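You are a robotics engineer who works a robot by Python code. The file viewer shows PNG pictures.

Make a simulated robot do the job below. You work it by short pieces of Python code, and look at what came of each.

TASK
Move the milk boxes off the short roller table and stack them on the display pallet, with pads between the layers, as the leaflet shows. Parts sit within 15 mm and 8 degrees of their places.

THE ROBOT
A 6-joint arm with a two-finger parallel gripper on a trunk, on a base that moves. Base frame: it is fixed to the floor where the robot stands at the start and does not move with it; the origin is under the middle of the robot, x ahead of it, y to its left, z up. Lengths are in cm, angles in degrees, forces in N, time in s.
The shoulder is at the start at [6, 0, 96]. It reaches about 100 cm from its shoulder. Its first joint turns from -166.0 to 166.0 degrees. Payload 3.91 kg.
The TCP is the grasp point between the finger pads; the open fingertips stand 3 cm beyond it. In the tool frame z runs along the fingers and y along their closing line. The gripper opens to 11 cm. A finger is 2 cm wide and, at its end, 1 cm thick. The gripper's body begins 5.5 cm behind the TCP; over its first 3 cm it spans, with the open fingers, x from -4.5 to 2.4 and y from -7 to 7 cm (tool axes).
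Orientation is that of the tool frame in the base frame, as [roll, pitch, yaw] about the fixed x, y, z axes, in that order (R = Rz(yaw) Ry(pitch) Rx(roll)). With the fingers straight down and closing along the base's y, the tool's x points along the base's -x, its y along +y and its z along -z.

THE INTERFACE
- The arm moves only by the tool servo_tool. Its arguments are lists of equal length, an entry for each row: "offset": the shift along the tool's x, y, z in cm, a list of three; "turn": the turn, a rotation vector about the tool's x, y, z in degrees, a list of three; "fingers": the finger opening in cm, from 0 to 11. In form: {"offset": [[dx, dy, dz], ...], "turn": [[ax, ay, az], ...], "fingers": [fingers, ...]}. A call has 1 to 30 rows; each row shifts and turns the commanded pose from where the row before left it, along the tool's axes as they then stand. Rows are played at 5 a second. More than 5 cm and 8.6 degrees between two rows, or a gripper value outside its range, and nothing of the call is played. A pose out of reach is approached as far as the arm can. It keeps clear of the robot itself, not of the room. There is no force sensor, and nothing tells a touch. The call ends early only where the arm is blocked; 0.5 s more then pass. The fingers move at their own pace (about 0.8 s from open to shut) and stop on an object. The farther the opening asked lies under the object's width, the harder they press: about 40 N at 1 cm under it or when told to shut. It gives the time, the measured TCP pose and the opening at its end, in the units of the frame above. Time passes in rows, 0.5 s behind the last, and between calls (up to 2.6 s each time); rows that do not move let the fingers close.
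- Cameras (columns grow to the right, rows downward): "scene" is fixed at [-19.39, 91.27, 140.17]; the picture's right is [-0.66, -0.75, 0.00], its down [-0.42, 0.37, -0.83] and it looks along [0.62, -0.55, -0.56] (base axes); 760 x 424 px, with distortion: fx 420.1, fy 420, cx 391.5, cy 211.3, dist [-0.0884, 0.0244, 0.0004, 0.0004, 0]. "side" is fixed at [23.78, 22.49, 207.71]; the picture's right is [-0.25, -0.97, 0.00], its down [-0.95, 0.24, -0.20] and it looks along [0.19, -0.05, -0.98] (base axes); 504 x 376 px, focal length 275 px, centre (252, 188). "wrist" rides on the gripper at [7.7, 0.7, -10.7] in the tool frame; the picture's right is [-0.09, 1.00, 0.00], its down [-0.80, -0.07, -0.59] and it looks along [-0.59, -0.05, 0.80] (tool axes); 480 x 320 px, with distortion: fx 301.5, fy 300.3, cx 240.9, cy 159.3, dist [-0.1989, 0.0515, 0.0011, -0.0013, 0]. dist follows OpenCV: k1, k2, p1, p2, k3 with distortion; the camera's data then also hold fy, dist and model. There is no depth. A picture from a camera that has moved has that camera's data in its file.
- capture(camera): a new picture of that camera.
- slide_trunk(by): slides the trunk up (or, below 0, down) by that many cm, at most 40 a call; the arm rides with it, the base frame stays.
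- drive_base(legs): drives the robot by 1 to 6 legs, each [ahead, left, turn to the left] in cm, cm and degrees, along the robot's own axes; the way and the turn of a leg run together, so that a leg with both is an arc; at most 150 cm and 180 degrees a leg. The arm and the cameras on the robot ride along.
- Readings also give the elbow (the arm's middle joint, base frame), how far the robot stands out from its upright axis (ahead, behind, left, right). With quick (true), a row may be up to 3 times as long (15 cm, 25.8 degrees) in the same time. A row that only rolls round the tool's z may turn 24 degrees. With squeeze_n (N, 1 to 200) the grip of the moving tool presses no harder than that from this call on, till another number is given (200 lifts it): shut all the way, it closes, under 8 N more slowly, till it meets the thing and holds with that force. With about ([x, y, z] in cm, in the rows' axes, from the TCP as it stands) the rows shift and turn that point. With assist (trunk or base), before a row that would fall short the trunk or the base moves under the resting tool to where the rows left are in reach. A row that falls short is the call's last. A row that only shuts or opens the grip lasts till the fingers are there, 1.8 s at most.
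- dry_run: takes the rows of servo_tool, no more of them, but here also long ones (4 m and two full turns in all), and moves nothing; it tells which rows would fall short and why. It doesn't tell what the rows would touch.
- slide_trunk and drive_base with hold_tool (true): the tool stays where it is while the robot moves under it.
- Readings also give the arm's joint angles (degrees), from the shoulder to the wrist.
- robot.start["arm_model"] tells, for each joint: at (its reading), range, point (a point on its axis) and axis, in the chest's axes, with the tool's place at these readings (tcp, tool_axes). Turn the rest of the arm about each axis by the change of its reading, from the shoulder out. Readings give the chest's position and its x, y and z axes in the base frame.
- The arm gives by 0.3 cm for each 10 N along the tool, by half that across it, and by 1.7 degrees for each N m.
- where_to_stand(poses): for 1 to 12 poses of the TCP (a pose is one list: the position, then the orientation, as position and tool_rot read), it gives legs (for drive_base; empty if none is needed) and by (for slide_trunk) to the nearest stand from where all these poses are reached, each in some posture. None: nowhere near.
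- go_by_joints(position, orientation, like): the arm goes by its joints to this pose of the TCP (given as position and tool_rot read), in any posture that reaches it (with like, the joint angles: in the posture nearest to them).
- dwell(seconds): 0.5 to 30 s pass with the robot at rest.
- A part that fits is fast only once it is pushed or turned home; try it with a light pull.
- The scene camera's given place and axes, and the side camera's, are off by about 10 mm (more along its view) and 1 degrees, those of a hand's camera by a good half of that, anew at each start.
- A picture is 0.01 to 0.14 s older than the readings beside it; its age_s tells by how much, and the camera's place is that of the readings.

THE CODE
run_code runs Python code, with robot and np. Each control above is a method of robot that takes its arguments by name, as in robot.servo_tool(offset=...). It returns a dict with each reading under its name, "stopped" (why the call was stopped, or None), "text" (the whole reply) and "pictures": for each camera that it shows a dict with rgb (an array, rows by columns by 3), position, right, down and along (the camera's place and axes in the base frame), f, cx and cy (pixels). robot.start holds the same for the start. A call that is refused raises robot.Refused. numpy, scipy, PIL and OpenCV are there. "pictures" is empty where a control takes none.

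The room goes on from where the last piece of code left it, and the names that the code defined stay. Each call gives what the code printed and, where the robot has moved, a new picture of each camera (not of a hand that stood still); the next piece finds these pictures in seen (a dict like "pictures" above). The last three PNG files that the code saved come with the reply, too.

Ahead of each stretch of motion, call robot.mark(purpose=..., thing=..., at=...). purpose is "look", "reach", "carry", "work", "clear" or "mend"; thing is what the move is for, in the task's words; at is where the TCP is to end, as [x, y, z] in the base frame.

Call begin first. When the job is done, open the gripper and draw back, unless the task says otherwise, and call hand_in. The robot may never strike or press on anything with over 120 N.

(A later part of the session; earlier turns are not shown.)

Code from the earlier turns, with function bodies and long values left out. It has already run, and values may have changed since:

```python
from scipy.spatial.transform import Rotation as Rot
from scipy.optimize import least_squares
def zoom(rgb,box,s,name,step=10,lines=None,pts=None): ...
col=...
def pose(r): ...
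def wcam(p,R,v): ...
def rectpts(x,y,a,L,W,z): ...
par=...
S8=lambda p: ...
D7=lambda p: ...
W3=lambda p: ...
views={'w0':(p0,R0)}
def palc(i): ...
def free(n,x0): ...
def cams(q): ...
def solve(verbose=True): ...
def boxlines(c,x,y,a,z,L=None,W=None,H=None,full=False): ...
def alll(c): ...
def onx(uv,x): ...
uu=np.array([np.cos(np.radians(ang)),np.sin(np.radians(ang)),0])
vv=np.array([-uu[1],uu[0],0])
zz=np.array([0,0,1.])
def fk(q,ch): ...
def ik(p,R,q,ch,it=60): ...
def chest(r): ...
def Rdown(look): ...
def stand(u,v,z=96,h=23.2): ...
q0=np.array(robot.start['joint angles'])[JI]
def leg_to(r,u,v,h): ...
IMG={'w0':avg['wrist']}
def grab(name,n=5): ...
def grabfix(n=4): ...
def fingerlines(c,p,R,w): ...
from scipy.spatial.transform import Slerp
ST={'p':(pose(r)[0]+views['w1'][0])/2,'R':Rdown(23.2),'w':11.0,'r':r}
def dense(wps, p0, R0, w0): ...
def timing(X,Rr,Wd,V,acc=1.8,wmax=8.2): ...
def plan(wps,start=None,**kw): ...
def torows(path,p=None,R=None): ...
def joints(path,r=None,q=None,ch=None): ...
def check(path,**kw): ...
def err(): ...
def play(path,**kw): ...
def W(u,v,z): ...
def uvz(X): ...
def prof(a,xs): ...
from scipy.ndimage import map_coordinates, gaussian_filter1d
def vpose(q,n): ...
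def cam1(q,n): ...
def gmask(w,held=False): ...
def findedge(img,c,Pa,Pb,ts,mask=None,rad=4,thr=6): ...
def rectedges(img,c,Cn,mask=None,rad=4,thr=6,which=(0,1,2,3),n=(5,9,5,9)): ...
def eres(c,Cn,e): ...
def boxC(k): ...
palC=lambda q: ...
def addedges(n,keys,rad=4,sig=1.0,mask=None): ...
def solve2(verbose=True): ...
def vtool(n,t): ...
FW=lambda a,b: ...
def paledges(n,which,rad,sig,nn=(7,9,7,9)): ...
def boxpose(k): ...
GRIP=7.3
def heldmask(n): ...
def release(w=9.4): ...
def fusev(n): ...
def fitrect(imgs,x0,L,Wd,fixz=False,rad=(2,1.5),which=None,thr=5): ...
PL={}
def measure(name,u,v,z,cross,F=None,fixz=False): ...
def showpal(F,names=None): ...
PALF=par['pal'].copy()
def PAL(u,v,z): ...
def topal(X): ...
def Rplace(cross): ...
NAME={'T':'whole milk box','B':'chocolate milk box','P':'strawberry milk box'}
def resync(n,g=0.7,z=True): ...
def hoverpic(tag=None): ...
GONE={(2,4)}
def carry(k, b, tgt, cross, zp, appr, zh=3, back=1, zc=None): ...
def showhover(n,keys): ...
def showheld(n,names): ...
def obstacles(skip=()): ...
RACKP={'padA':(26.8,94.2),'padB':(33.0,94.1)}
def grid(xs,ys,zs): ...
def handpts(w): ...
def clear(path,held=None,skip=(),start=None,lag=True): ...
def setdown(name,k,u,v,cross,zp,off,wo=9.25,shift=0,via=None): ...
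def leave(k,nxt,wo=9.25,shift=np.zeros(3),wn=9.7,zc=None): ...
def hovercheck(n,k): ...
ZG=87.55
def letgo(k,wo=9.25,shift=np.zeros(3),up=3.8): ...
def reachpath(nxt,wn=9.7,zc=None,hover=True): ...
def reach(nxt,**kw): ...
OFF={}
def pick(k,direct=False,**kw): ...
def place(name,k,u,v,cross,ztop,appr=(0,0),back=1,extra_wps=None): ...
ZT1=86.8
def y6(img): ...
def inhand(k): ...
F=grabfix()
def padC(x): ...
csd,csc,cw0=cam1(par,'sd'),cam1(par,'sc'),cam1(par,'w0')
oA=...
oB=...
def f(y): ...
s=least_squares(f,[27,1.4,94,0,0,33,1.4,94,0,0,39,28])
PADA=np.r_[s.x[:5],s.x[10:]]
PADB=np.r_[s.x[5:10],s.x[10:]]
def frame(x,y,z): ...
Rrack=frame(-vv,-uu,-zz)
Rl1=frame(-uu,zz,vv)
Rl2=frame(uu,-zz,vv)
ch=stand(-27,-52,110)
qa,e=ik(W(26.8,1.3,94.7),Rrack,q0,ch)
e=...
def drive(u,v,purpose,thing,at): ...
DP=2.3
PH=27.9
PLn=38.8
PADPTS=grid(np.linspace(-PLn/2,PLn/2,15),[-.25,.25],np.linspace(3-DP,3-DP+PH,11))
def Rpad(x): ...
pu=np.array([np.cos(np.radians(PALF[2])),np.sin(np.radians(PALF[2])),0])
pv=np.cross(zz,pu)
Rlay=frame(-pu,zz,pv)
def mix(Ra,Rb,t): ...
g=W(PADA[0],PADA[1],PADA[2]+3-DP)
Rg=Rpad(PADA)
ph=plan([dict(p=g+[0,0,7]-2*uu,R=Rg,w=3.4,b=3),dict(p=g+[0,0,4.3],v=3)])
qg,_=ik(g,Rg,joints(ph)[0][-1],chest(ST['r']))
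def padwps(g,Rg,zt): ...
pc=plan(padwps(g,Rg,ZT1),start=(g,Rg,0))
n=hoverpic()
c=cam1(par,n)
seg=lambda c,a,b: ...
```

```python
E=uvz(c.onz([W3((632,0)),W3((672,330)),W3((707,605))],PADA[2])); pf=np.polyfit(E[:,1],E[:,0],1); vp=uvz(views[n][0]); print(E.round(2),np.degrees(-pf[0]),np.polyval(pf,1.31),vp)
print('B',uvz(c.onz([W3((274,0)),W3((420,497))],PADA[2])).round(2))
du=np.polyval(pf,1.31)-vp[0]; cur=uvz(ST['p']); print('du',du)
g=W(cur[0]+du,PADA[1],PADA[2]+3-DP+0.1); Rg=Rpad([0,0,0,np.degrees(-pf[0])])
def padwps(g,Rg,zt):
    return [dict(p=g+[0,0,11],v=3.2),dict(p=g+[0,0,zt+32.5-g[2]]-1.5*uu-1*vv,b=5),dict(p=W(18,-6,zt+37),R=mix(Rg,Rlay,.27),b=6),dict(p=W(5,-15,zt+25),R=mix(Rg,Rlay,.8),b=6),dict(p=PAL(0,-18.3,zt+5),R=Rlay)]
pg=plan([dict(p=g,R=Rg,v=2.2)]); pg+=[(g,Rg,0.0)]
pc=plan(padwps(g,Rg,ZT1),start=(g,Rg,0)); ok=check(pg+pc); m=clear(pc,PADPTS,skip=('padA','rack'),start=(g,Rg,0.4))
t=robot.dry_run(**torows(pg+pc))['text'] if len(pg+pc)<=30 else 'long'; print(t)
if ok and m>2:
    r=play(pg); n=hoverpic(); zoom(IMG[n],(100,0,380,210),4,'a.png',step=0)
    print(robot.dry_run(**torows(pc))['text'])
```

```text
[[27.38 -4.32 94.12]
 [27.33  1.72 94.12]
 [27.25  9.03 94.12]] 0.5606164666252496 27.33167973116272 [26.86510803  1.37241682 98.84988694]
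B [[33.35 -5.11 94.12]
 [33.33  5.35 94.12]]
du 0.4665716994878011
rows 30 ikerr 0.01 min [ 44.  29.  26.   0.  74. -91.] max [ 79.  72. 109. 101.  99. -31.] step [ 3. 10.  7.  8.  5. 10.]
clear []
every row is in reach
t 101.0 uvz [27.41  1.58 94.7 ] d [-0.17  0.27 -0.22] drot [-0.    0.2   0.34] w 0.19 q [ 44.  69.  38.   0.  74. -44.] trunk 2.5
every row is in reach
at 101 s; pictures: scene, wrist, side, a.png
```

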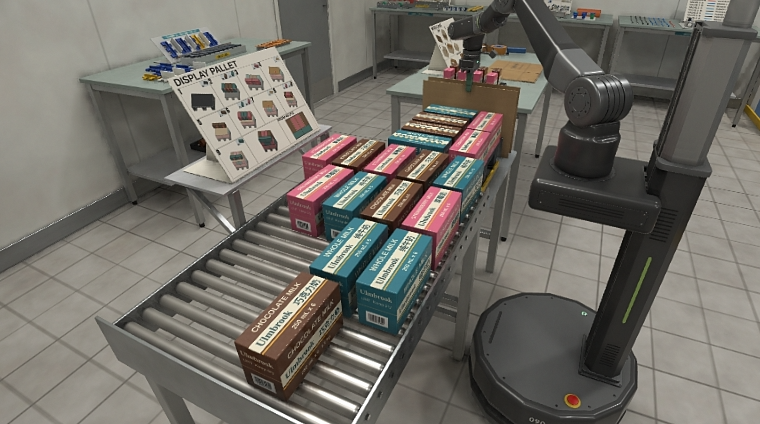

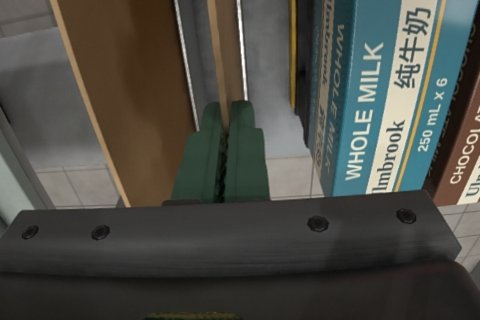

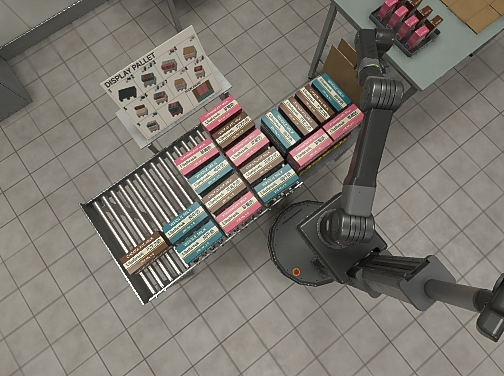

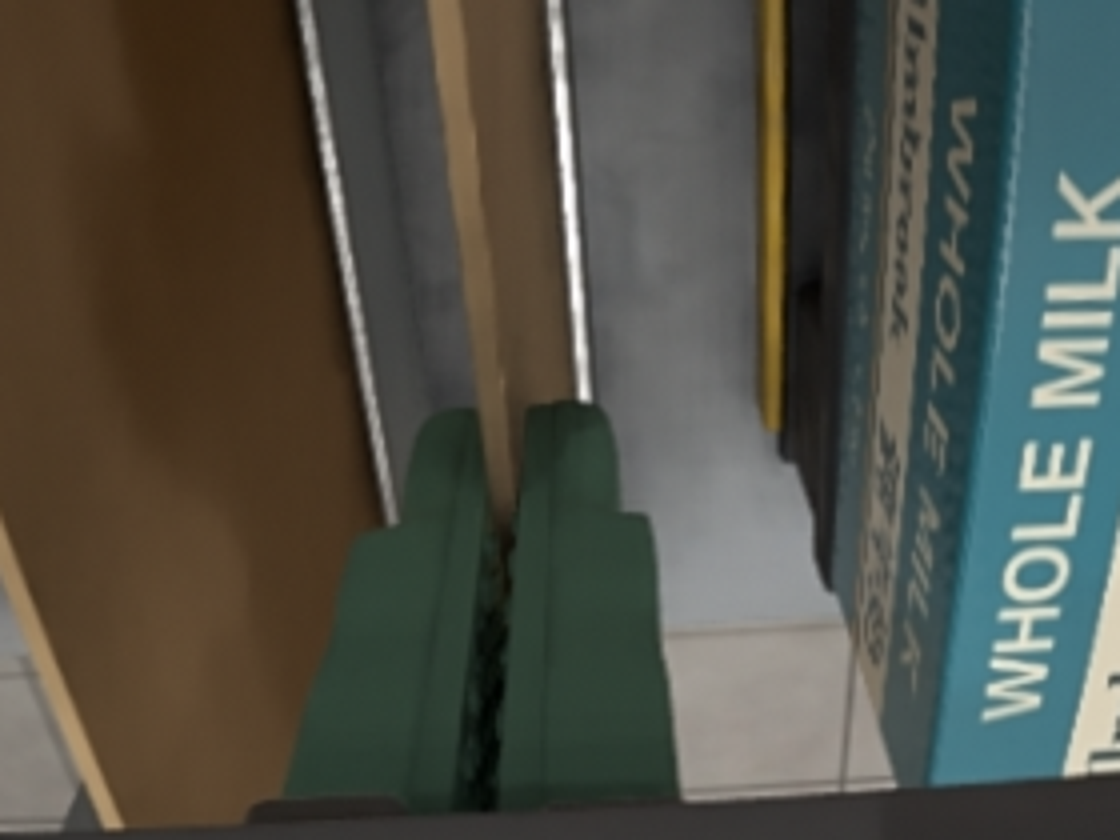

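```python
sh=-0.18*uu+0.2*vv-0.2*zz; ST['p']=ST['p']+sh; g=ST['p'].copy()
pc=plan(padwps(g,Rg,ZT1),wmax=7.5); ok=check(pc); m=clear(pc,PADPTS,skip=('padA','rack'))
assert ok and m>2 and len(pc)<=30
robot.mark(purpose='carry',thing='pad',at=PAL(0,-18.3,ZT1+.2).tolist())
r=play(pc); del RACKP['padA']; n=hoverpic(); F=grabfix(); print(r['elbow'])
p,R=views[n]; PC=np.array([[x,0,z] for x,z in[(PLn/2,3-DP+PH),(PLn/2,3-DP),(-PLn/2,3-DP),(-PLn/2,3-DP+PH)]])@R.T+p
def poly(c,Cn): return [seg(c,Cn[i],Cn[(i+1)%4]) for i in range(4)]
zoom(F['side'],(245,60,385,200),7,'a.png',step=10,lines=poly(csd,PC)); zoom(F['scene'],(370,60,560,180),7,'b.png',step=10,lines=poly(csc,PC))
```

```text
rows 26 ikerr 0.01 min [ 43.  29.  26.   0.  75. -91.] max [ 79.  72. 109. 101.  99. -31.] step [ 2. 10.  6.  7.  5. 10.]
clear []
t 107.3 uvz [ -0.09 -18.55  91.97] d [-0.17  0.04  0.17] drot [-0.    0.2   0.52] w 0.19 q [ 78.  72. 108. 101.  90. -90.] trunk 2.5
[43.69, -44.33, 128.12]
at 107 s; pictures: scene, wrist, side, a.png, b.png
```

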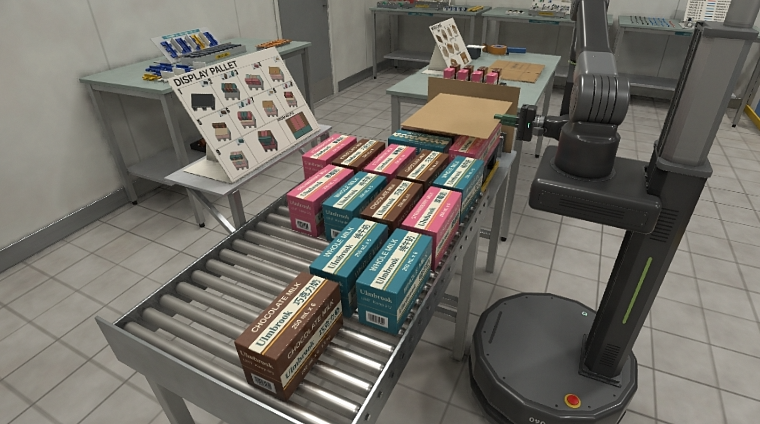

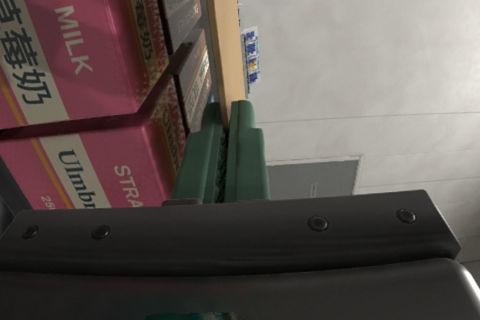

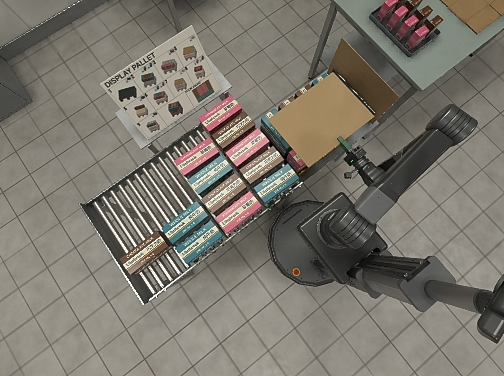

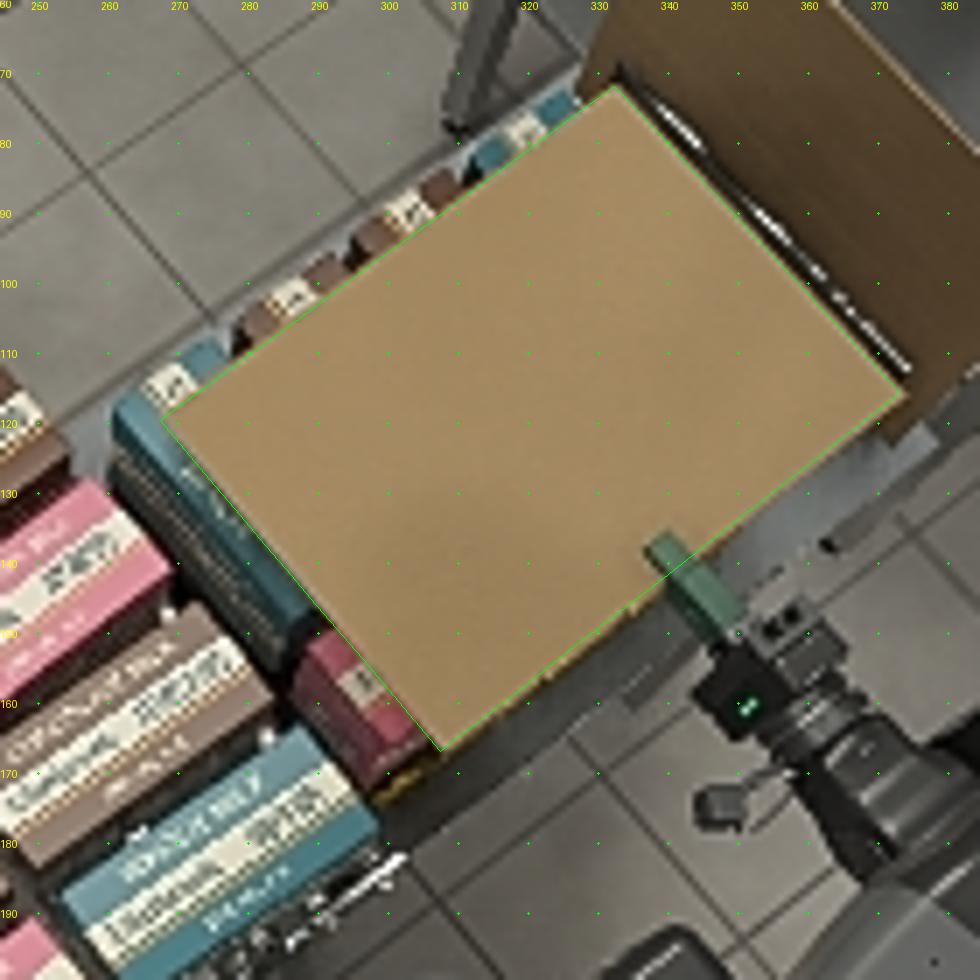

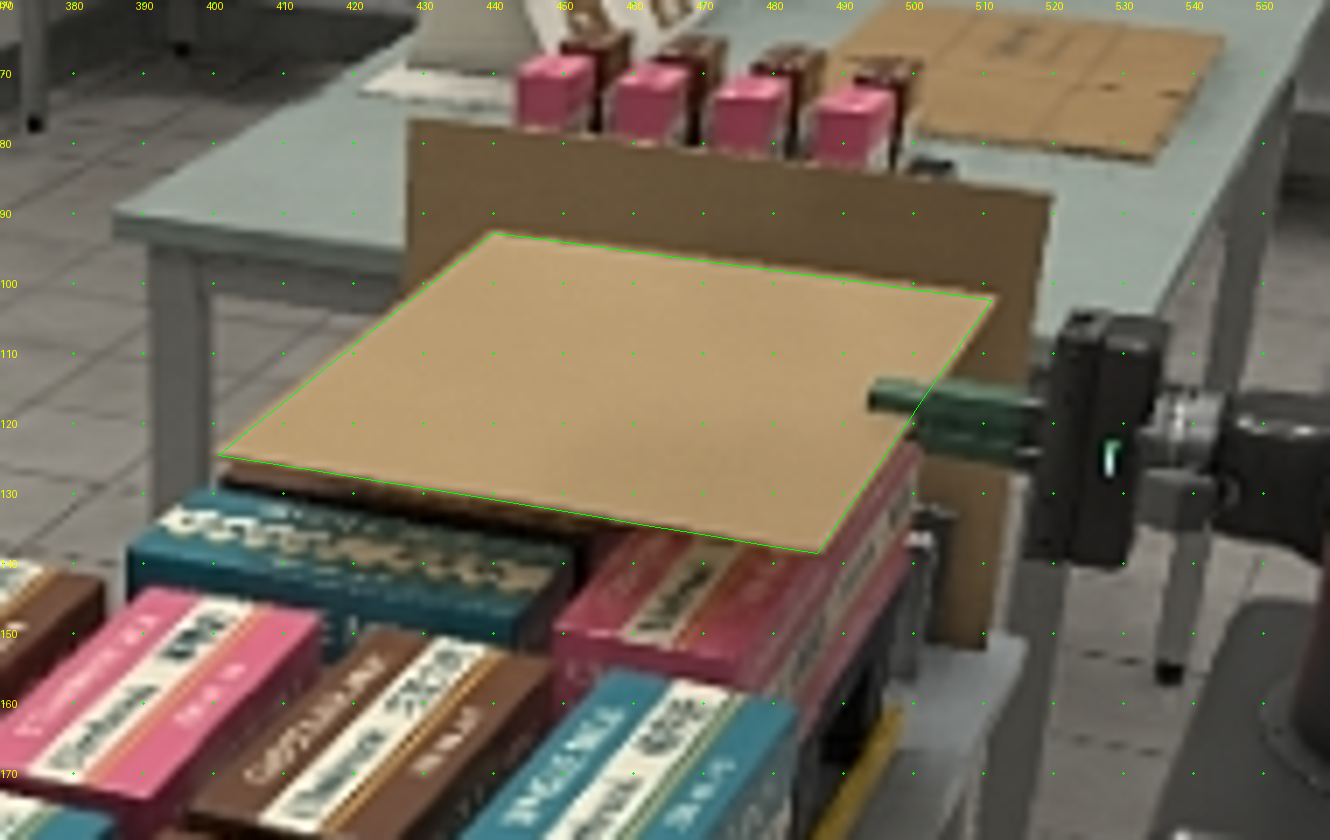

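```python
def fitpad(F,u,v,z,size=False,which=None):
    x0=np.r_[PAL(u,v,0)[:2],PALF[2],z,PLn,PH]; x=x0.copy()
    for rd in(2.5,1.5,1.2):
        es=[(c,rectedges(F[k],c,rectpts(*x[:3],*x[4:],x[3]),None,rd,3,which=(which or {}).get(k,(0,1,2,3)),n=(13,17,13,17))) for c,k in((csc,'scene'),(csd,'side'))]
        es=[(c,e) for c,e in es if e is not None]
        f=lambda y:np.concatenate([eres(c,rectpts(*y[:3],*y[4:],y[3]),e)/.3 for c,e in es]+[(y-x0)/([2,2,4,.5,1,1] if size else [2,2,4,.03,.02,.02])])
        x=least_squares(f,x,loss='cauchy').x
    print('pad uv',topal(x).round(2),'yaw',round(x[2]-PALF[2],2),'z,L,H',x[3:].round(2),[(len(e[0]),np.median(np.abs(eres(c,rectpts(*x[:3],*x[4:],x[3]),e))).round(2)) for c,e in es]); return x
x=fitpad(F,0,-3.6,92.1,True); print('tcp',topal(views[n][0]).round(2),views[n][0][2], 'cmd',topal(ST['p']).round(2))
c=cam1(par,n); zoom(IMG[n],(0,0,300,210),5,'a.png',step=0,lines=sum([boxlines(c,*PL[m]) for m in ['1e','1f','1c','1d']],[])+fingerlines(c,*views[n],0.3))
```

```text
pad uv [-0.05 -3.67] yaw 0.29 z,L,H [92.1  38.91 28.45] [(60, np.float64(0.1)), (60, np.float64(0.1))]
tcp [ -0.05 -18.3 ] 91.97891696626641 cmd [ -0.  -18.3]
at 107 s; pictures: a.png
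```

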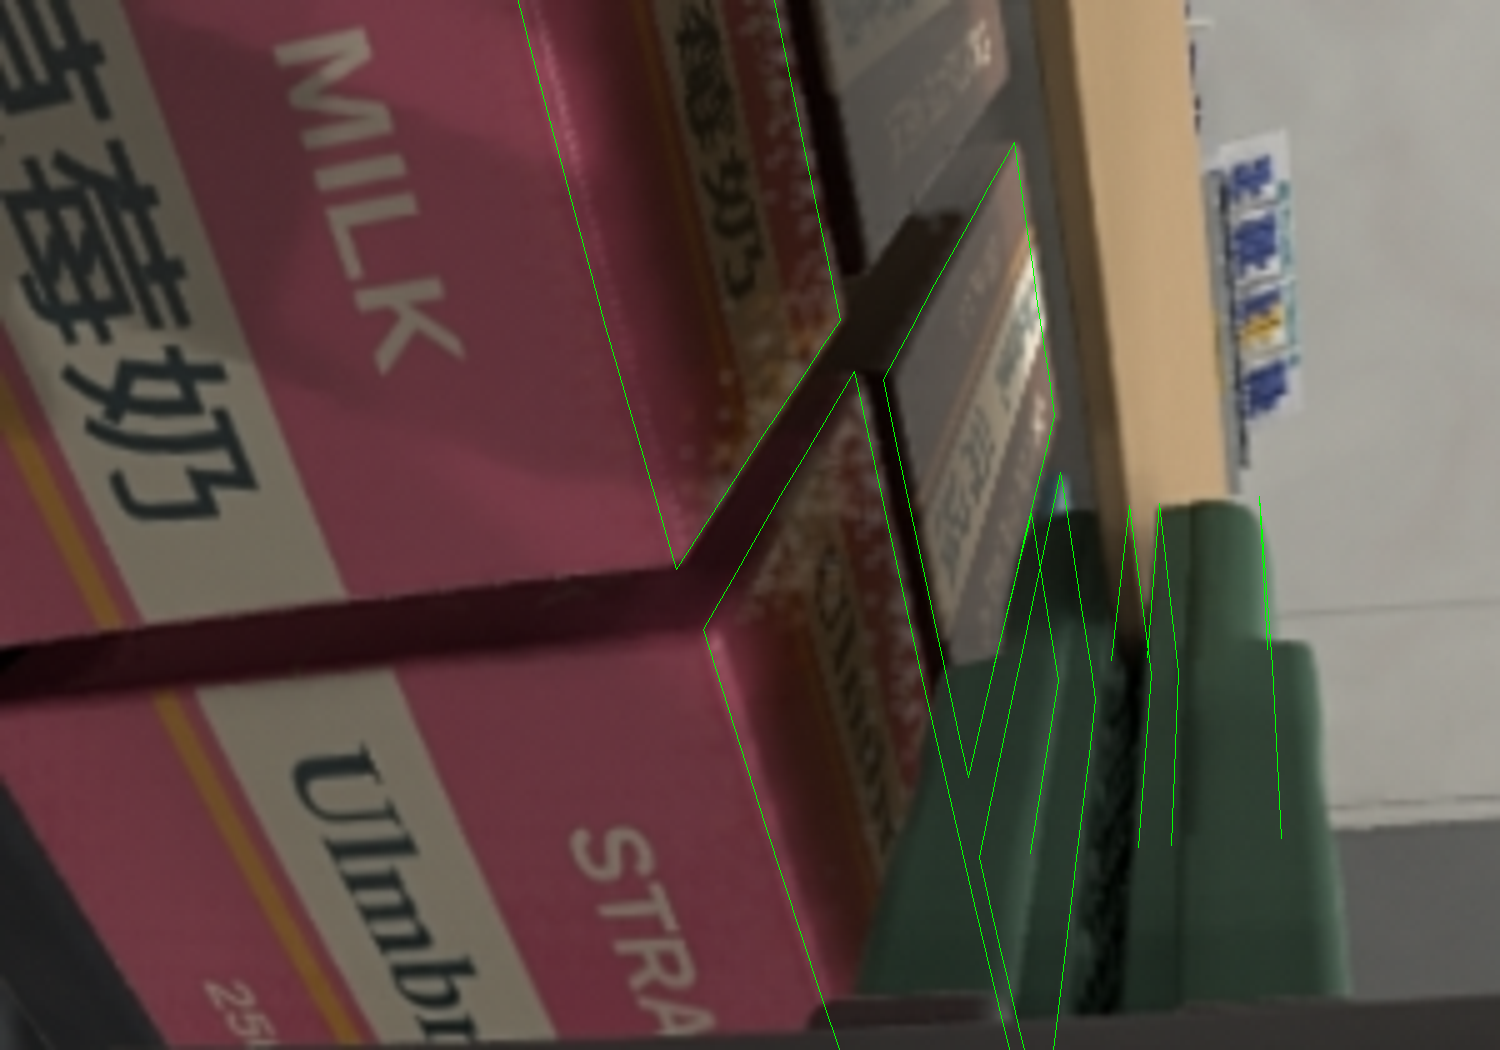

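```python
PLn,PH=38.9,28.35
def laypad(zt,vf,u=0.03,yaw=-0.2,dz=0.17):
    R=Rot.from_euler('z',yaw,degrees=True).as_matrix()@Rlay; t=PAL(u,vf-3.4,zt+0.3-dz)
    robot.mark(purpose='carry',thing='pad',at=t.tolist())
    path=plan([dict(p=t+[0,0,1.2],R=R,v=2.5),dict(p=t,v=1)]); check(path); clear(path)
    return play(path)
TH=17; WP=6.0
Rpush=Rot.from_rotvec(-pu*np.radians(TH)).as_matrix()@Rlay; print(Rpush[:,2]@pv,Rpush[:,2]@zz)
def tcp_for_tip(u,v,z): return PAL(u,v,z)-Rpush@np.array([0,WP/2,3])
def topush(zt,vedge,dz=0.17):
    p=ST['p'].copy(); e=tcp_for_tip(0,vedge-1.0,zt+0.10-dz)
    first=[(p,ST['R'],WP)]
    path=first+plan([dict(p=p-3.9*pv,R=mix(ST['R'],Rpush,.3),v=2.5,b=1.2),dict(p=e,R=Rpush,v=2)],start=first[0]); check(path); clear(path)
    print([(topal(P_+R_@[0,w/2,3])[1].round(1),(P_+R_@[0,w/2,3])[2].round(2)) for P_,R_,w in path])
    robot.mark(purpose='clear',thing='pad',at=e.tolist())
    return play(path)
laypad(ZT1,-15.0); n=hoverpic(); zoom(IMG[n],(100,0,340,210),4,'c.png',step=0)
topush(ZT1,-18.0); n=hoverpic(); F=grabfix(); x=fitpad(F,0,-3.8,ZT1+.3)
c=cam1(par,n); zoom(IMG[n],(140,0,400,210),5,'a.png',step=10,lines=sum([boxlines(c,*PL[m]) for m in ['1e','1f']],[])+fingerlines(c,*views[n],ST['r']['width'])+poly(c,rectpts(*x[:3],*x[4:],x[3])))
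p,R=views[n]; tip=p+R@[0,ST['r']['width']/2,3]; print('tip',topal(tip).round(2),tip[2].round(2))
```

```text
0.9563047559630354 -0.2923717047227367
rows 4 ikerr 0.01 min [ 79.  74. 104. 101.  90. -94.] max [ 79.  81. 107. 101.  91. -92.] step [0. 3. 2. 0. 0. 1.]
clear [(('hand', '1e'), (0.45, 4.0)), (('hand', '1f'), (0.67, 3.0))]
t 108.5 uvz [  0.13 -18.94  87.08] d [ 0.02 -0.24  0.15] drot [-0.    0.2   0.22] w 0.19 q [ 79.  80. 104. 101.  91. -94.] trunk 2.5
rows 7 ikerr 0.00 min [ 79.  75. 104.  95.  73. -94.] max [ 85.  81. 108. 101.  91. -93.] step [3. 1. 1. 3. 5. 1.]
clear [(('hand', '1e'), (0.45, 0.4)), (('hand', '1f'), (0.68, 0.4))]
[(np.float64(-15.4), np.float64(89.93)), (np.float64(-16.3), np.float64(89.87)), (np.float64(-18.2), np.float64(89.7)), (np.float64(-18.9), np.float64(88.87)), (np.float64(-19.0), np.float64(87.78)), (np.float64(-19.0), np.float64(87.03)), (np.float64(-19.0), np.float64(86.73))]
t 110.7 uvz [  0.06 -23.1   84.8 ] d [-0.05 -0.06  0.06] drot [0.4  0.   0.12] w 6.02 q [ 85.  75. 108.  96.  74. -93.] trunk 2.5
pad uv [ 0.18 -3.79] yaw -0.14 z,L,H [87.28 38.91 28.46] [(59, np.float64(0.09)), (53, np.float64(0.1))]
tip [ -0.11 -19.08] 86.77
at 111 s; pictures: scene, wrist, side, c.png, a.png
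```

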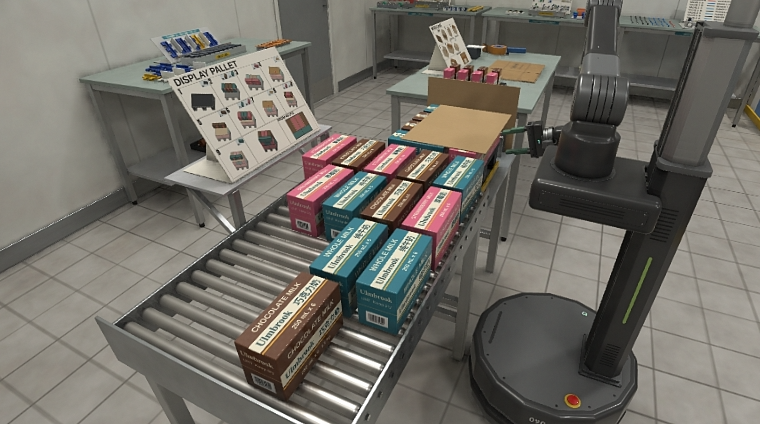

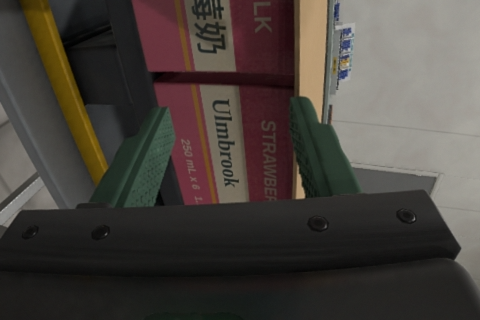

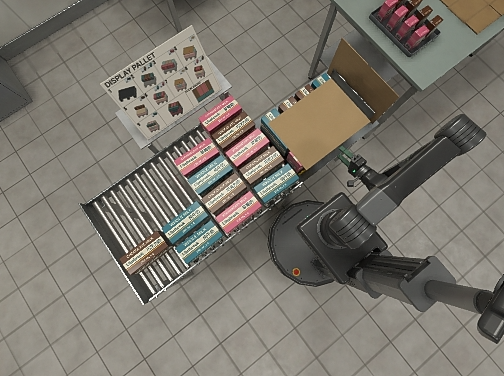

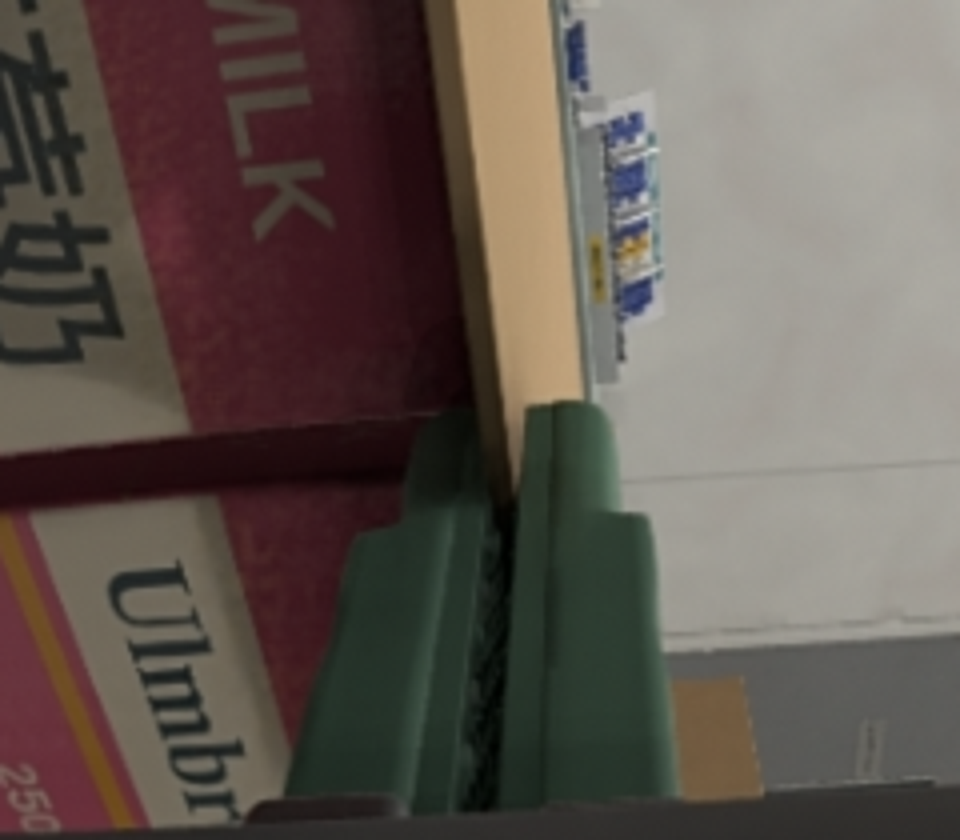

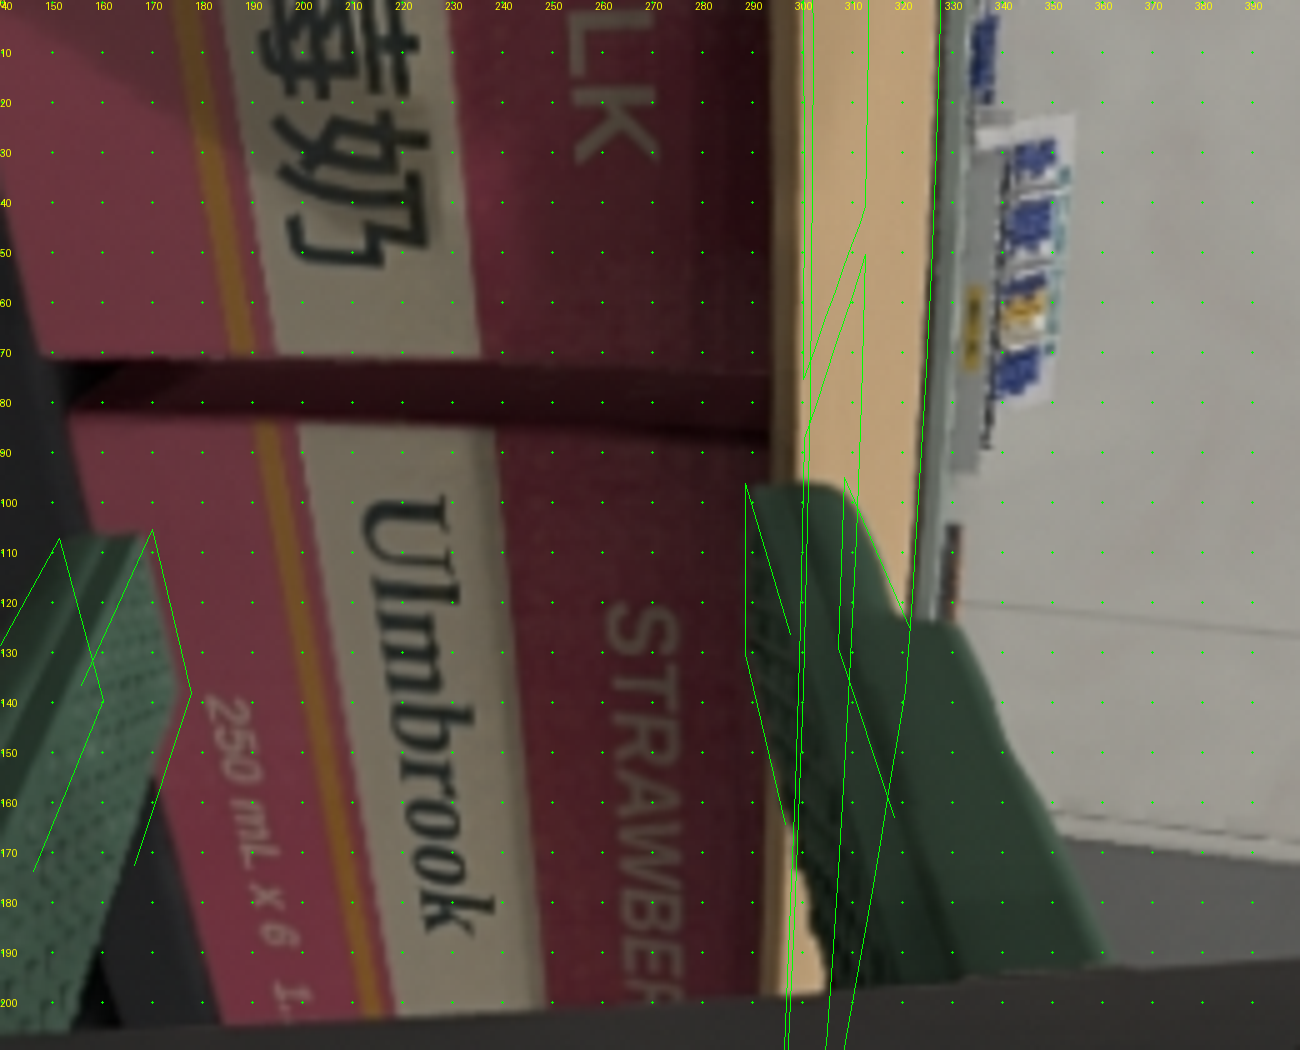

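```python
def onv(c,uv,v):
    d=c.ray(uv)[0]; o=PAL(0,v,0); return c.pos+d*((o-c.pos)@pv)/(d@pv)
ve=topal(x)[1]-x[5]/2
zb,zt_=onv(c,(293.3,90),ve)[2],onv(c,(299,90),ve)[2]; print(ve,zb,zt_,tip[2])
up=zb+0.08-tip[2]; L=-x[5]/2-0.08-topal(tip)[1]; print(up,L)
p=ST['p'].copy(); e=p+L*pv+up*zz+0.15*pu
path=plan([dict(p=p+0.8*pv+up*zz+0.15*pu,v=1.2),dict(p=e,v=1.3)]); check(path); clear(path)
robot.mark(purpose='work',thing='pad',at=e.tolist())
r=play(path); n=hoverpic(); F=grabfix(); x=fitpad(F,0,0,ZT1+.35)
c=cam1(par,n); zoom(IMG[n],(140,0,400,210),5,'a.png',step=10)
zoom(F['side'],(245,60,385,200),7,'b.png',step=0,lines=poly(csd,rectpts(*x[:3],*x[4:],x[3])))
```

```text
-18.02274848980105 86.844235021345 87.14654061073058 86.7693507876989
0.1548842336461007 4.7654251533716
rows 5 ikerr 0.01 min [ 77.  74. 107.  97.  73. -92.] max [ 84.  74. 108. 103.  73. -91.] step [2. 0. 0. 2. 0. 0.]
clear [(('hand', '1f'), (0.08, 4.4)), (('hand', '1e'), (0.09, 5.0))]
t 112.3 uvz [  0.27 -18.32  85.13] d [ 0.04 -0.05  0.24] drot [0.4  0.   0.12] w 6.02 q [ 77.  74. 107. 103.  73. -91.] trunk 2.5
pad uv [-0.28 -0.2 ] yaw -0.02 z,L,H [87.53 39.5  28.18] [(57, np.float64(0.17)), (49, np.float64(0.13))]
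at 112 s; pictures: scene, wrist, side, a.png, b.png
```

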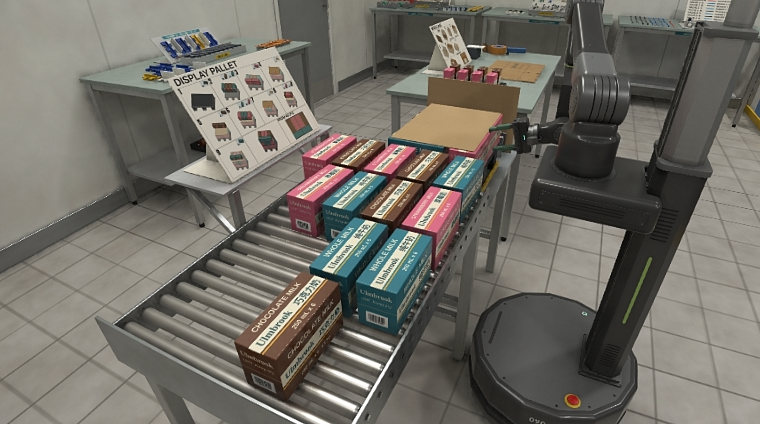

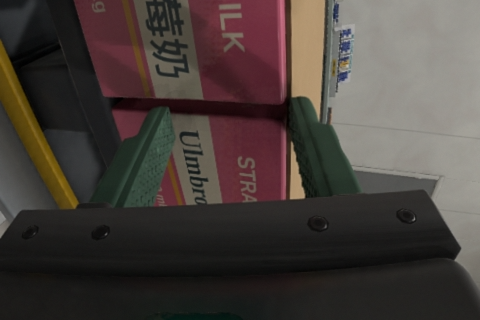

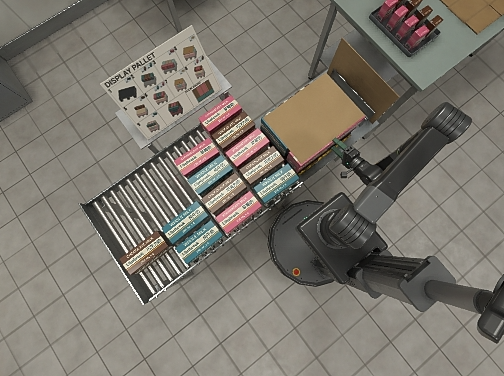

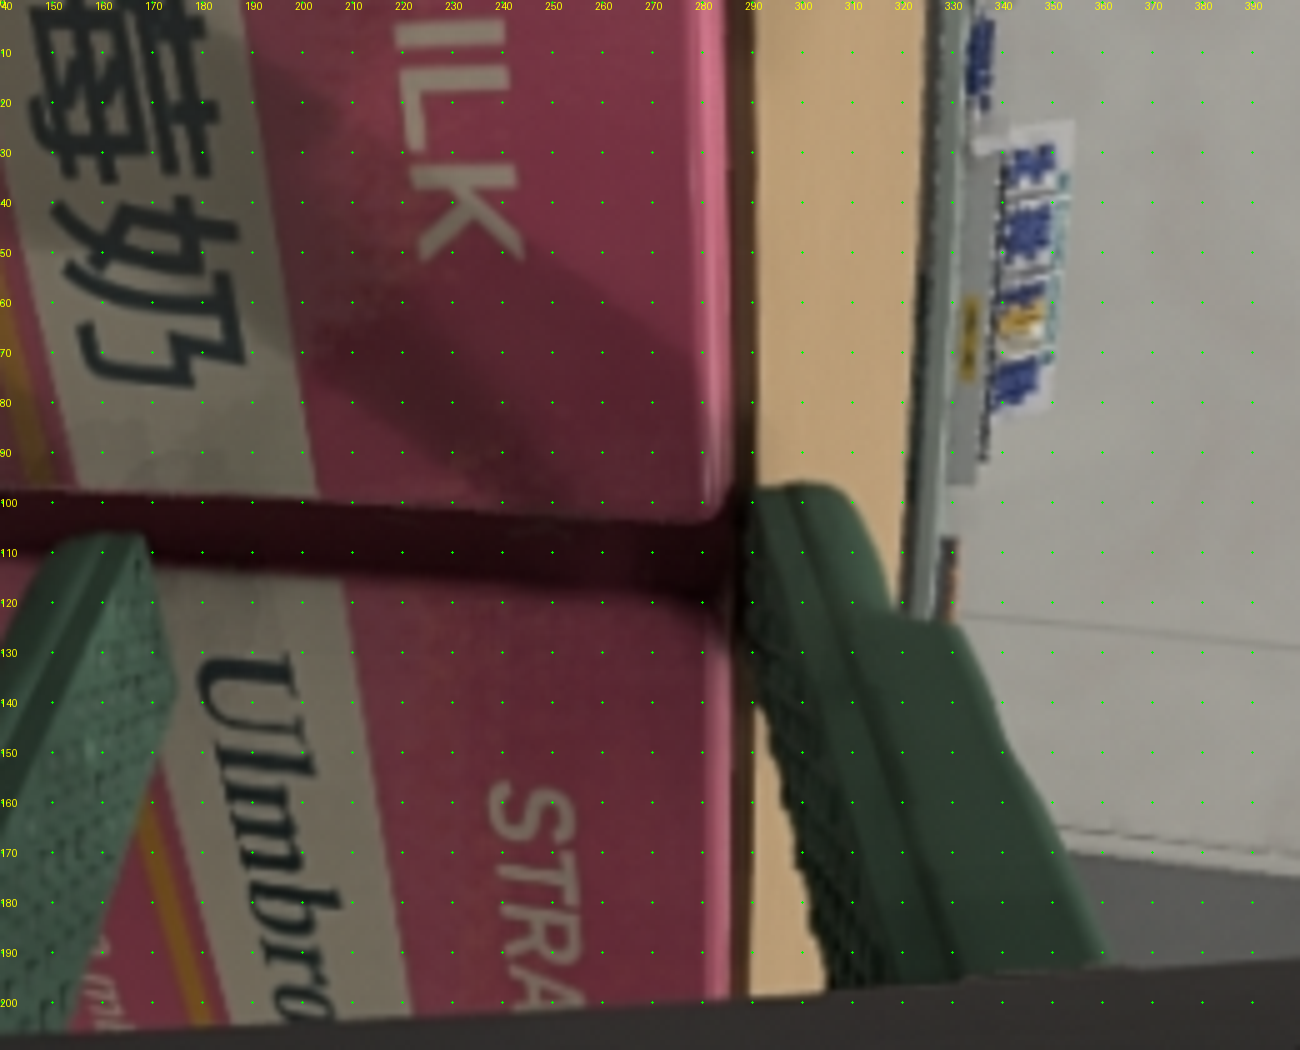

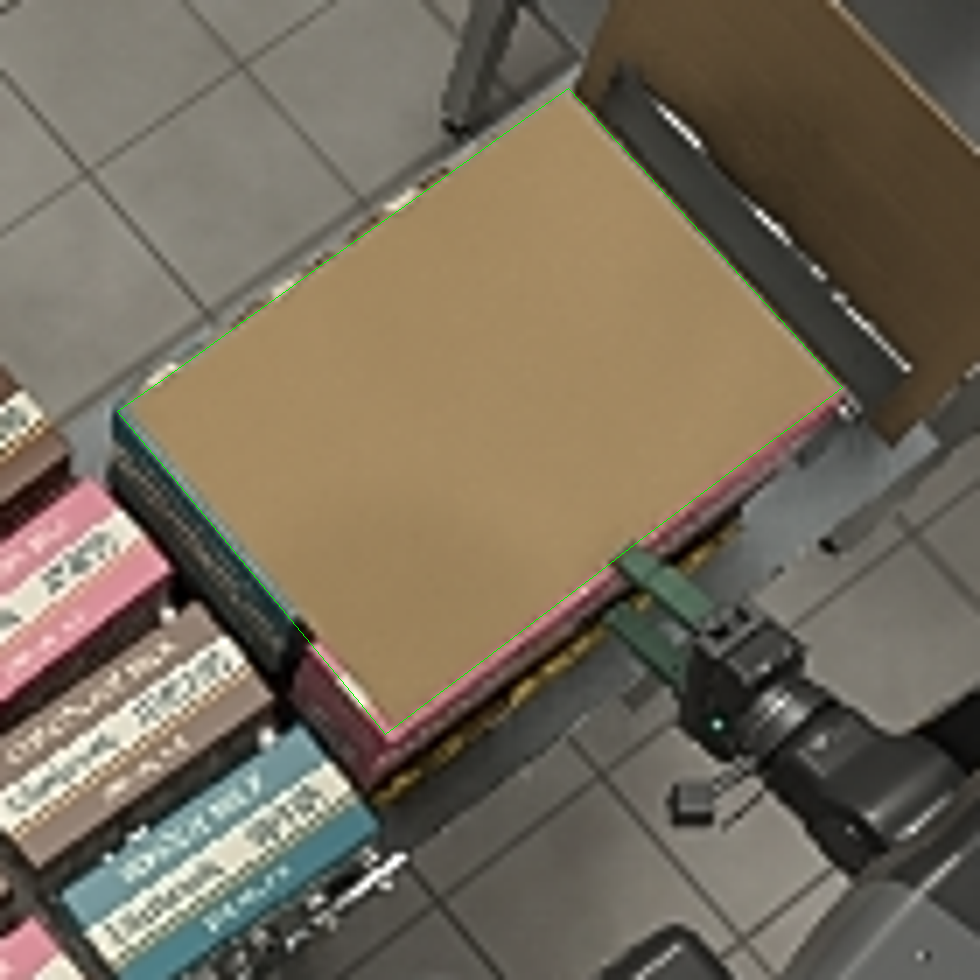

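```python
PAD1=np.r_[PAL(0.15,-0.15,0)[:2],PALF[2],87.15]; PADS={'pad1':PAD1}
_obst=obstacles
def obstacles(skip=()):
    return _obst(skip)+[(m,np.r_[x[:2],x[3]-.15],x[2],np.array([PLn/2,PH/2,.15])) for m,x in PADS.items() if m not in skip]
FLIP=False
def boxpose(k): return np.array([*par[k][:2],0.]),Rdown(par[k][2]+(0 if FLIP else 180))
def Rplace(cross): return Rdown(PALF[2]+(180 if cross else 90)+(180 if FLIP else 0))
XS=np.arange(-3,5,.02)
def textprof(img,sgn,z=.55):
    c=wcam(np.zeros(3),np.eye(3),par['wr']); ys=sgn*np.arange(2.1,3.6,.05)
    uv=c.proj(grid(XS,ys,[z])); g=map_coordinates(img.astype(float).min(2),[uv[:,1],uv[:,0]],order=1).reshape(len(XS),-1)
    ok=((uv[:,1]>2)&(uv[:,1]<195)).reshape(len(XS),-1).all(1); pr=g.mean(1); pr=pr-gaussian_filter1d(pr,40); return pr/np.std(pr[ok]),ok
REF,REFOK=textprof(IMG['w8'],1,.59); REFS=XS-0.11
def textoff(img,flip,z=.55):
    pr,ok=textprof(img,-1 if flip else 1,z); sc_=[]; os_=np.arange(-1.2,1.2,.02)
    for o in os_:
        s=(XS-o)*(-1 if flip else 1); m=ok&(s>REFS[REFOK][0])&(s<REFS[REFOK][-1]); sc_.append(np.corrcoef(pr[m],np.interp(s[m],REFS,REF))[0,1])
    return round(os_[np.argmax(sc_)],2),round(max(sc_),2)
print([(m,textoff(IMG[m],False,z)) for m,z in[('w4',.25),('w6',.38),('w9',.48),('w10',.5)]],'expected -0.15 0.37 0.25 0.5')
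def inhand(k):
    img=np.mean([robot.capture(camera='wrist')['pictures']['wrist']['rgb'] for i in range(3)],axis=0); o,s=textoff(img,FLIP)
    print('in hand: off %.2f score %.2f (reading %.2f)'%(o,s,OFF[k]))
    if abs(o-OFF[k])<0.5 and s>.6: OFF[k]=0.75*o+0.25*OFF[k]
FLIP=True
p=ST['p'].copy(); e=p-2.5*pv+2.5*zz
b,Rb=boxpose((3,1))
def wps_from_push(p,b,Rb,zt): return [dict(p=p-3*pv+3*zz,v=3,b=2),dict(p=p-3*pv-5*pu+12*zz,R=mix(Rpush,Rb,.5),w=8,b=5),dict(p=b+[0,0,max(99,zt+6)]+2*uu-1*vv,R=Rb,w=9.7,b=4),dict(p=b+[0,0,92.3],v=3.2),dict(p=b+[0,0,ZG],v=2.2)]
path=plan(wps_from_push(p,b,Rb,ZT1)); ok=check(path); m=clear(path); print(joints(path)[0][::2].round(0)); print(robot.dry_run(**torows(path))['text'])
```

```text
[('w4', (np.float64(-0.04), np.float64(0.98))), ('w6', (np.float64(0.42), np.float64(0.97))), ('w9', (np.float64(0.32), np.float64(0.98))), ('w10', (np.float64(0.68), np.float64(0.94)))] expected -0.15 0.37 0.25 0.5
rows 19 ikerr 0.01 min [-18.  23. 103.  -3.  11. -90.] max [ 81.  73. 125. 102.  73. 109.] step [18.  9.  7. 31. 10. 44.]
clear [(('hand', 'pad1'), (0.04, 0.0)), (('hand', '1f'), (0.22, 0.0)), (('hand', '1e'), (0.22, 0.0)), (('hand', (3, 0)), (0.39, 17.2)), (('hand', (3, 2)), (0.48, 19.0)), (('hand', (3, 1)), (0.52, 17.2))]
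[[ 78.  73. 108. 102.  73. -90.]
 [ 80.  64. 113.  98.  67. -87.]
 [ 73.  46. 119.  96.  49. -71.]
 [ 56.  31. 121.  79.  30. -38.]
 [ 23.  23. 123.  45.  14.  25.]
 [ -1.  25. 123.  -1.  17.  93.]
 [-13.  30. 110.  -2.  36. 105.]
 [-17.  38. 103.   0.  39. 108.]
 [-18.  45. 103.  -0.  32. 109.]
 [-18.  49. 103.  -0.  28. 109.]]
every row is in reach
at 112 s; pictures: scene, wrist, side
```

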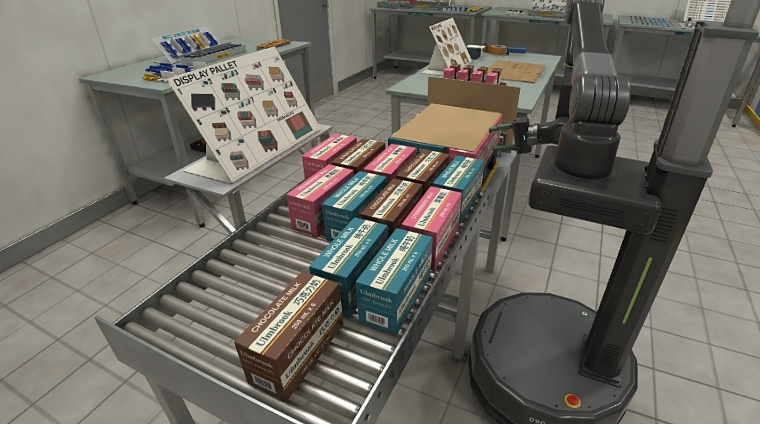

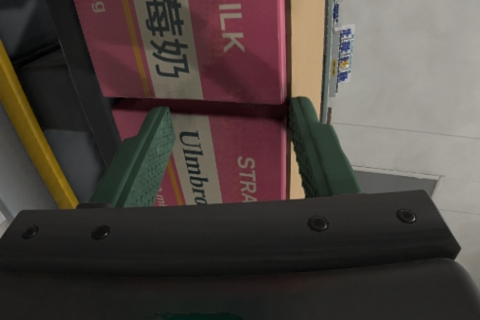

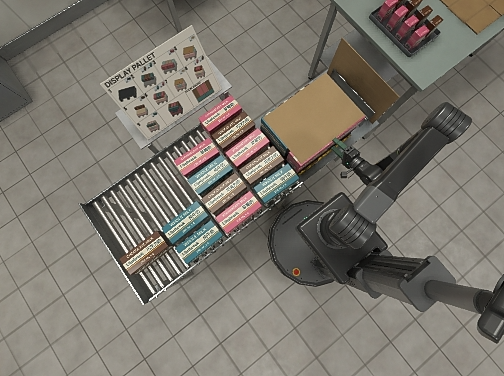

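```python
REFS=XS-0.02
def wps_from_push(p,b,Rb,zt): return [dict(p=p-2.5*pv+4*zz,v=3,b=2),dict(p=PAL(-1,-14,zt+14),R=mix(Rpush,Rb,.45),w=8,b=6),dict(p=PAL(-14,-3,zt+18),R=mix(Rpush,Rb,.93),b=7),dict(p=b+[0,0,max(99,zt+8)]+1*uu,R=Rb,w=9.7,b=4.5),dict(p=b+[0,0,92.3],v=3.2),dict(p=b+[0,0,ZG],v=2.2)]
b,Rb=boxpose((3,3))
path=plan(wps_from_push(p,b,Rb,ZT1)); ok=check(path); m=clear(path); Q=joints(path)[0]; print(Q[::2].round(0))
```

```text
rows 22 ikerr 0.01 min [-12.  24.  61.  -0.  26. -90.] max [ 80.  72. 114. 102.  73. 101.] step [12. 11.  8. 25. 11. 33.]
clear [(('hand', 'pad1'), (0.01, 0.0)), (('hand', '1f'), (0.25, 0.0)), (('hand', '1e'), (0.25, 0.0)), (('hand', (3, 4)), (0.46, 20.2)), (('hand', (3, 2)), (0.48, 22.0)), (('hand', (3, 3)), (0.52, 20.4))]
[[ 78.  72. 108. 102.  73. -90.]
 [ 78.  61. 113.  99.  67. -83.]
 [ 65.  40. 114.  92.  46. -57.]
 [ 44.  26. 111.  60.  29.  -5.]
 [ 21.  24. 108.  15.  30.  55.]
 [  8.  29.  97.   1.  49.  79.]
 [ -0.  36.  88.   0.  52.  89.]
 [ -7.  45.  76.  -0.  58.  95.]
 [-11.  54.  62.   0.  64.  99.]
 [-12.  60.  61.   0.  59. 101.]
 [-12.  64.  61.   0.  55. 101.]]
at 112 s; pictures: none, as the robot has not moved
```

```python
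def retime(path,lim=16,start=None):
    s=start or (ST['p'],ST['R'],ST['w']); pa=[s]+list(path); Q,_=joints(pa); cst=np.maximum(1,np.abs(np.diff(Q,axis=0)).max(1)/lim)
    if cst.max()<=1: return path
    T=np.r_[0,np.cumsum(cst)]; N=int(np.ceil(T[-1])); f=np.interp(np.arange(1,N+1)*T[-1]/N,T,np.arange(len(pa))); ii=np.arange(len(pa))
    Rs=Slerp(ii,Rot.from_matrix([a[1] for a in pa]))(f).as_matrix()
    return [(np.array([np.interp(a,ii,[x[0][j] for x in pa]) for j in range(3)]),Rm,float(np.interp(a,ii,[x[2] for x in pa]))) for a,Rm in zip(f,Rs)]
def finishpick(k,path):
    b,_=boxpose(k); robot.mark(purpose='reach',thing=NAME[col[k]],at=(b+[0,0,ZG]).tolist())
    r=play(path+[(path[-1][0],path[-1][1],GRIP)]); assert 8.3<r['width']<8.9, 'grip width'
    p,R=pose(r); OFF[k]=float(0.8*(b-p)@np.r_[R[:2,0],0]); GONE.add(k); inhand(k)
wps=wps_from_push(p,b,Rb,ZT1)
path=retime(plan(wps[:-1])); assert check(path) and len(path)<=30
robot.mark(purpose='reach',thing='chocolate milk box',at=(b+[0,0,ZG]).tolist())
r=play(path); n=hoverpic(); showhover(n,[(3,2),(3,3),(3,4)]); hovercheck(n,(3,3))
```

```text
rows 24 ikerr 0.01 min [-12.  24.  61.  -0.  26. -90.] max [ 80.  72. 114. 102.  73. 101.] step [ 7. 10.  7. 12. 10. 16.]
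t 118.3 uvz [-33.72  17.11  92.7 ] d [ 0.05 -0.19  0.4 ] drot [-0.1   0.1  -0.02] w 9.73 q [-12.  60.  61.   0.  59. 101.] trunk 2.5
hover: box dv -0.00 dyaw 0.59 n 31 res 1.05 pose err [-0.02 -0.17  0.32]
at 118 s; pictures: scene, wrist, side, a.png
```

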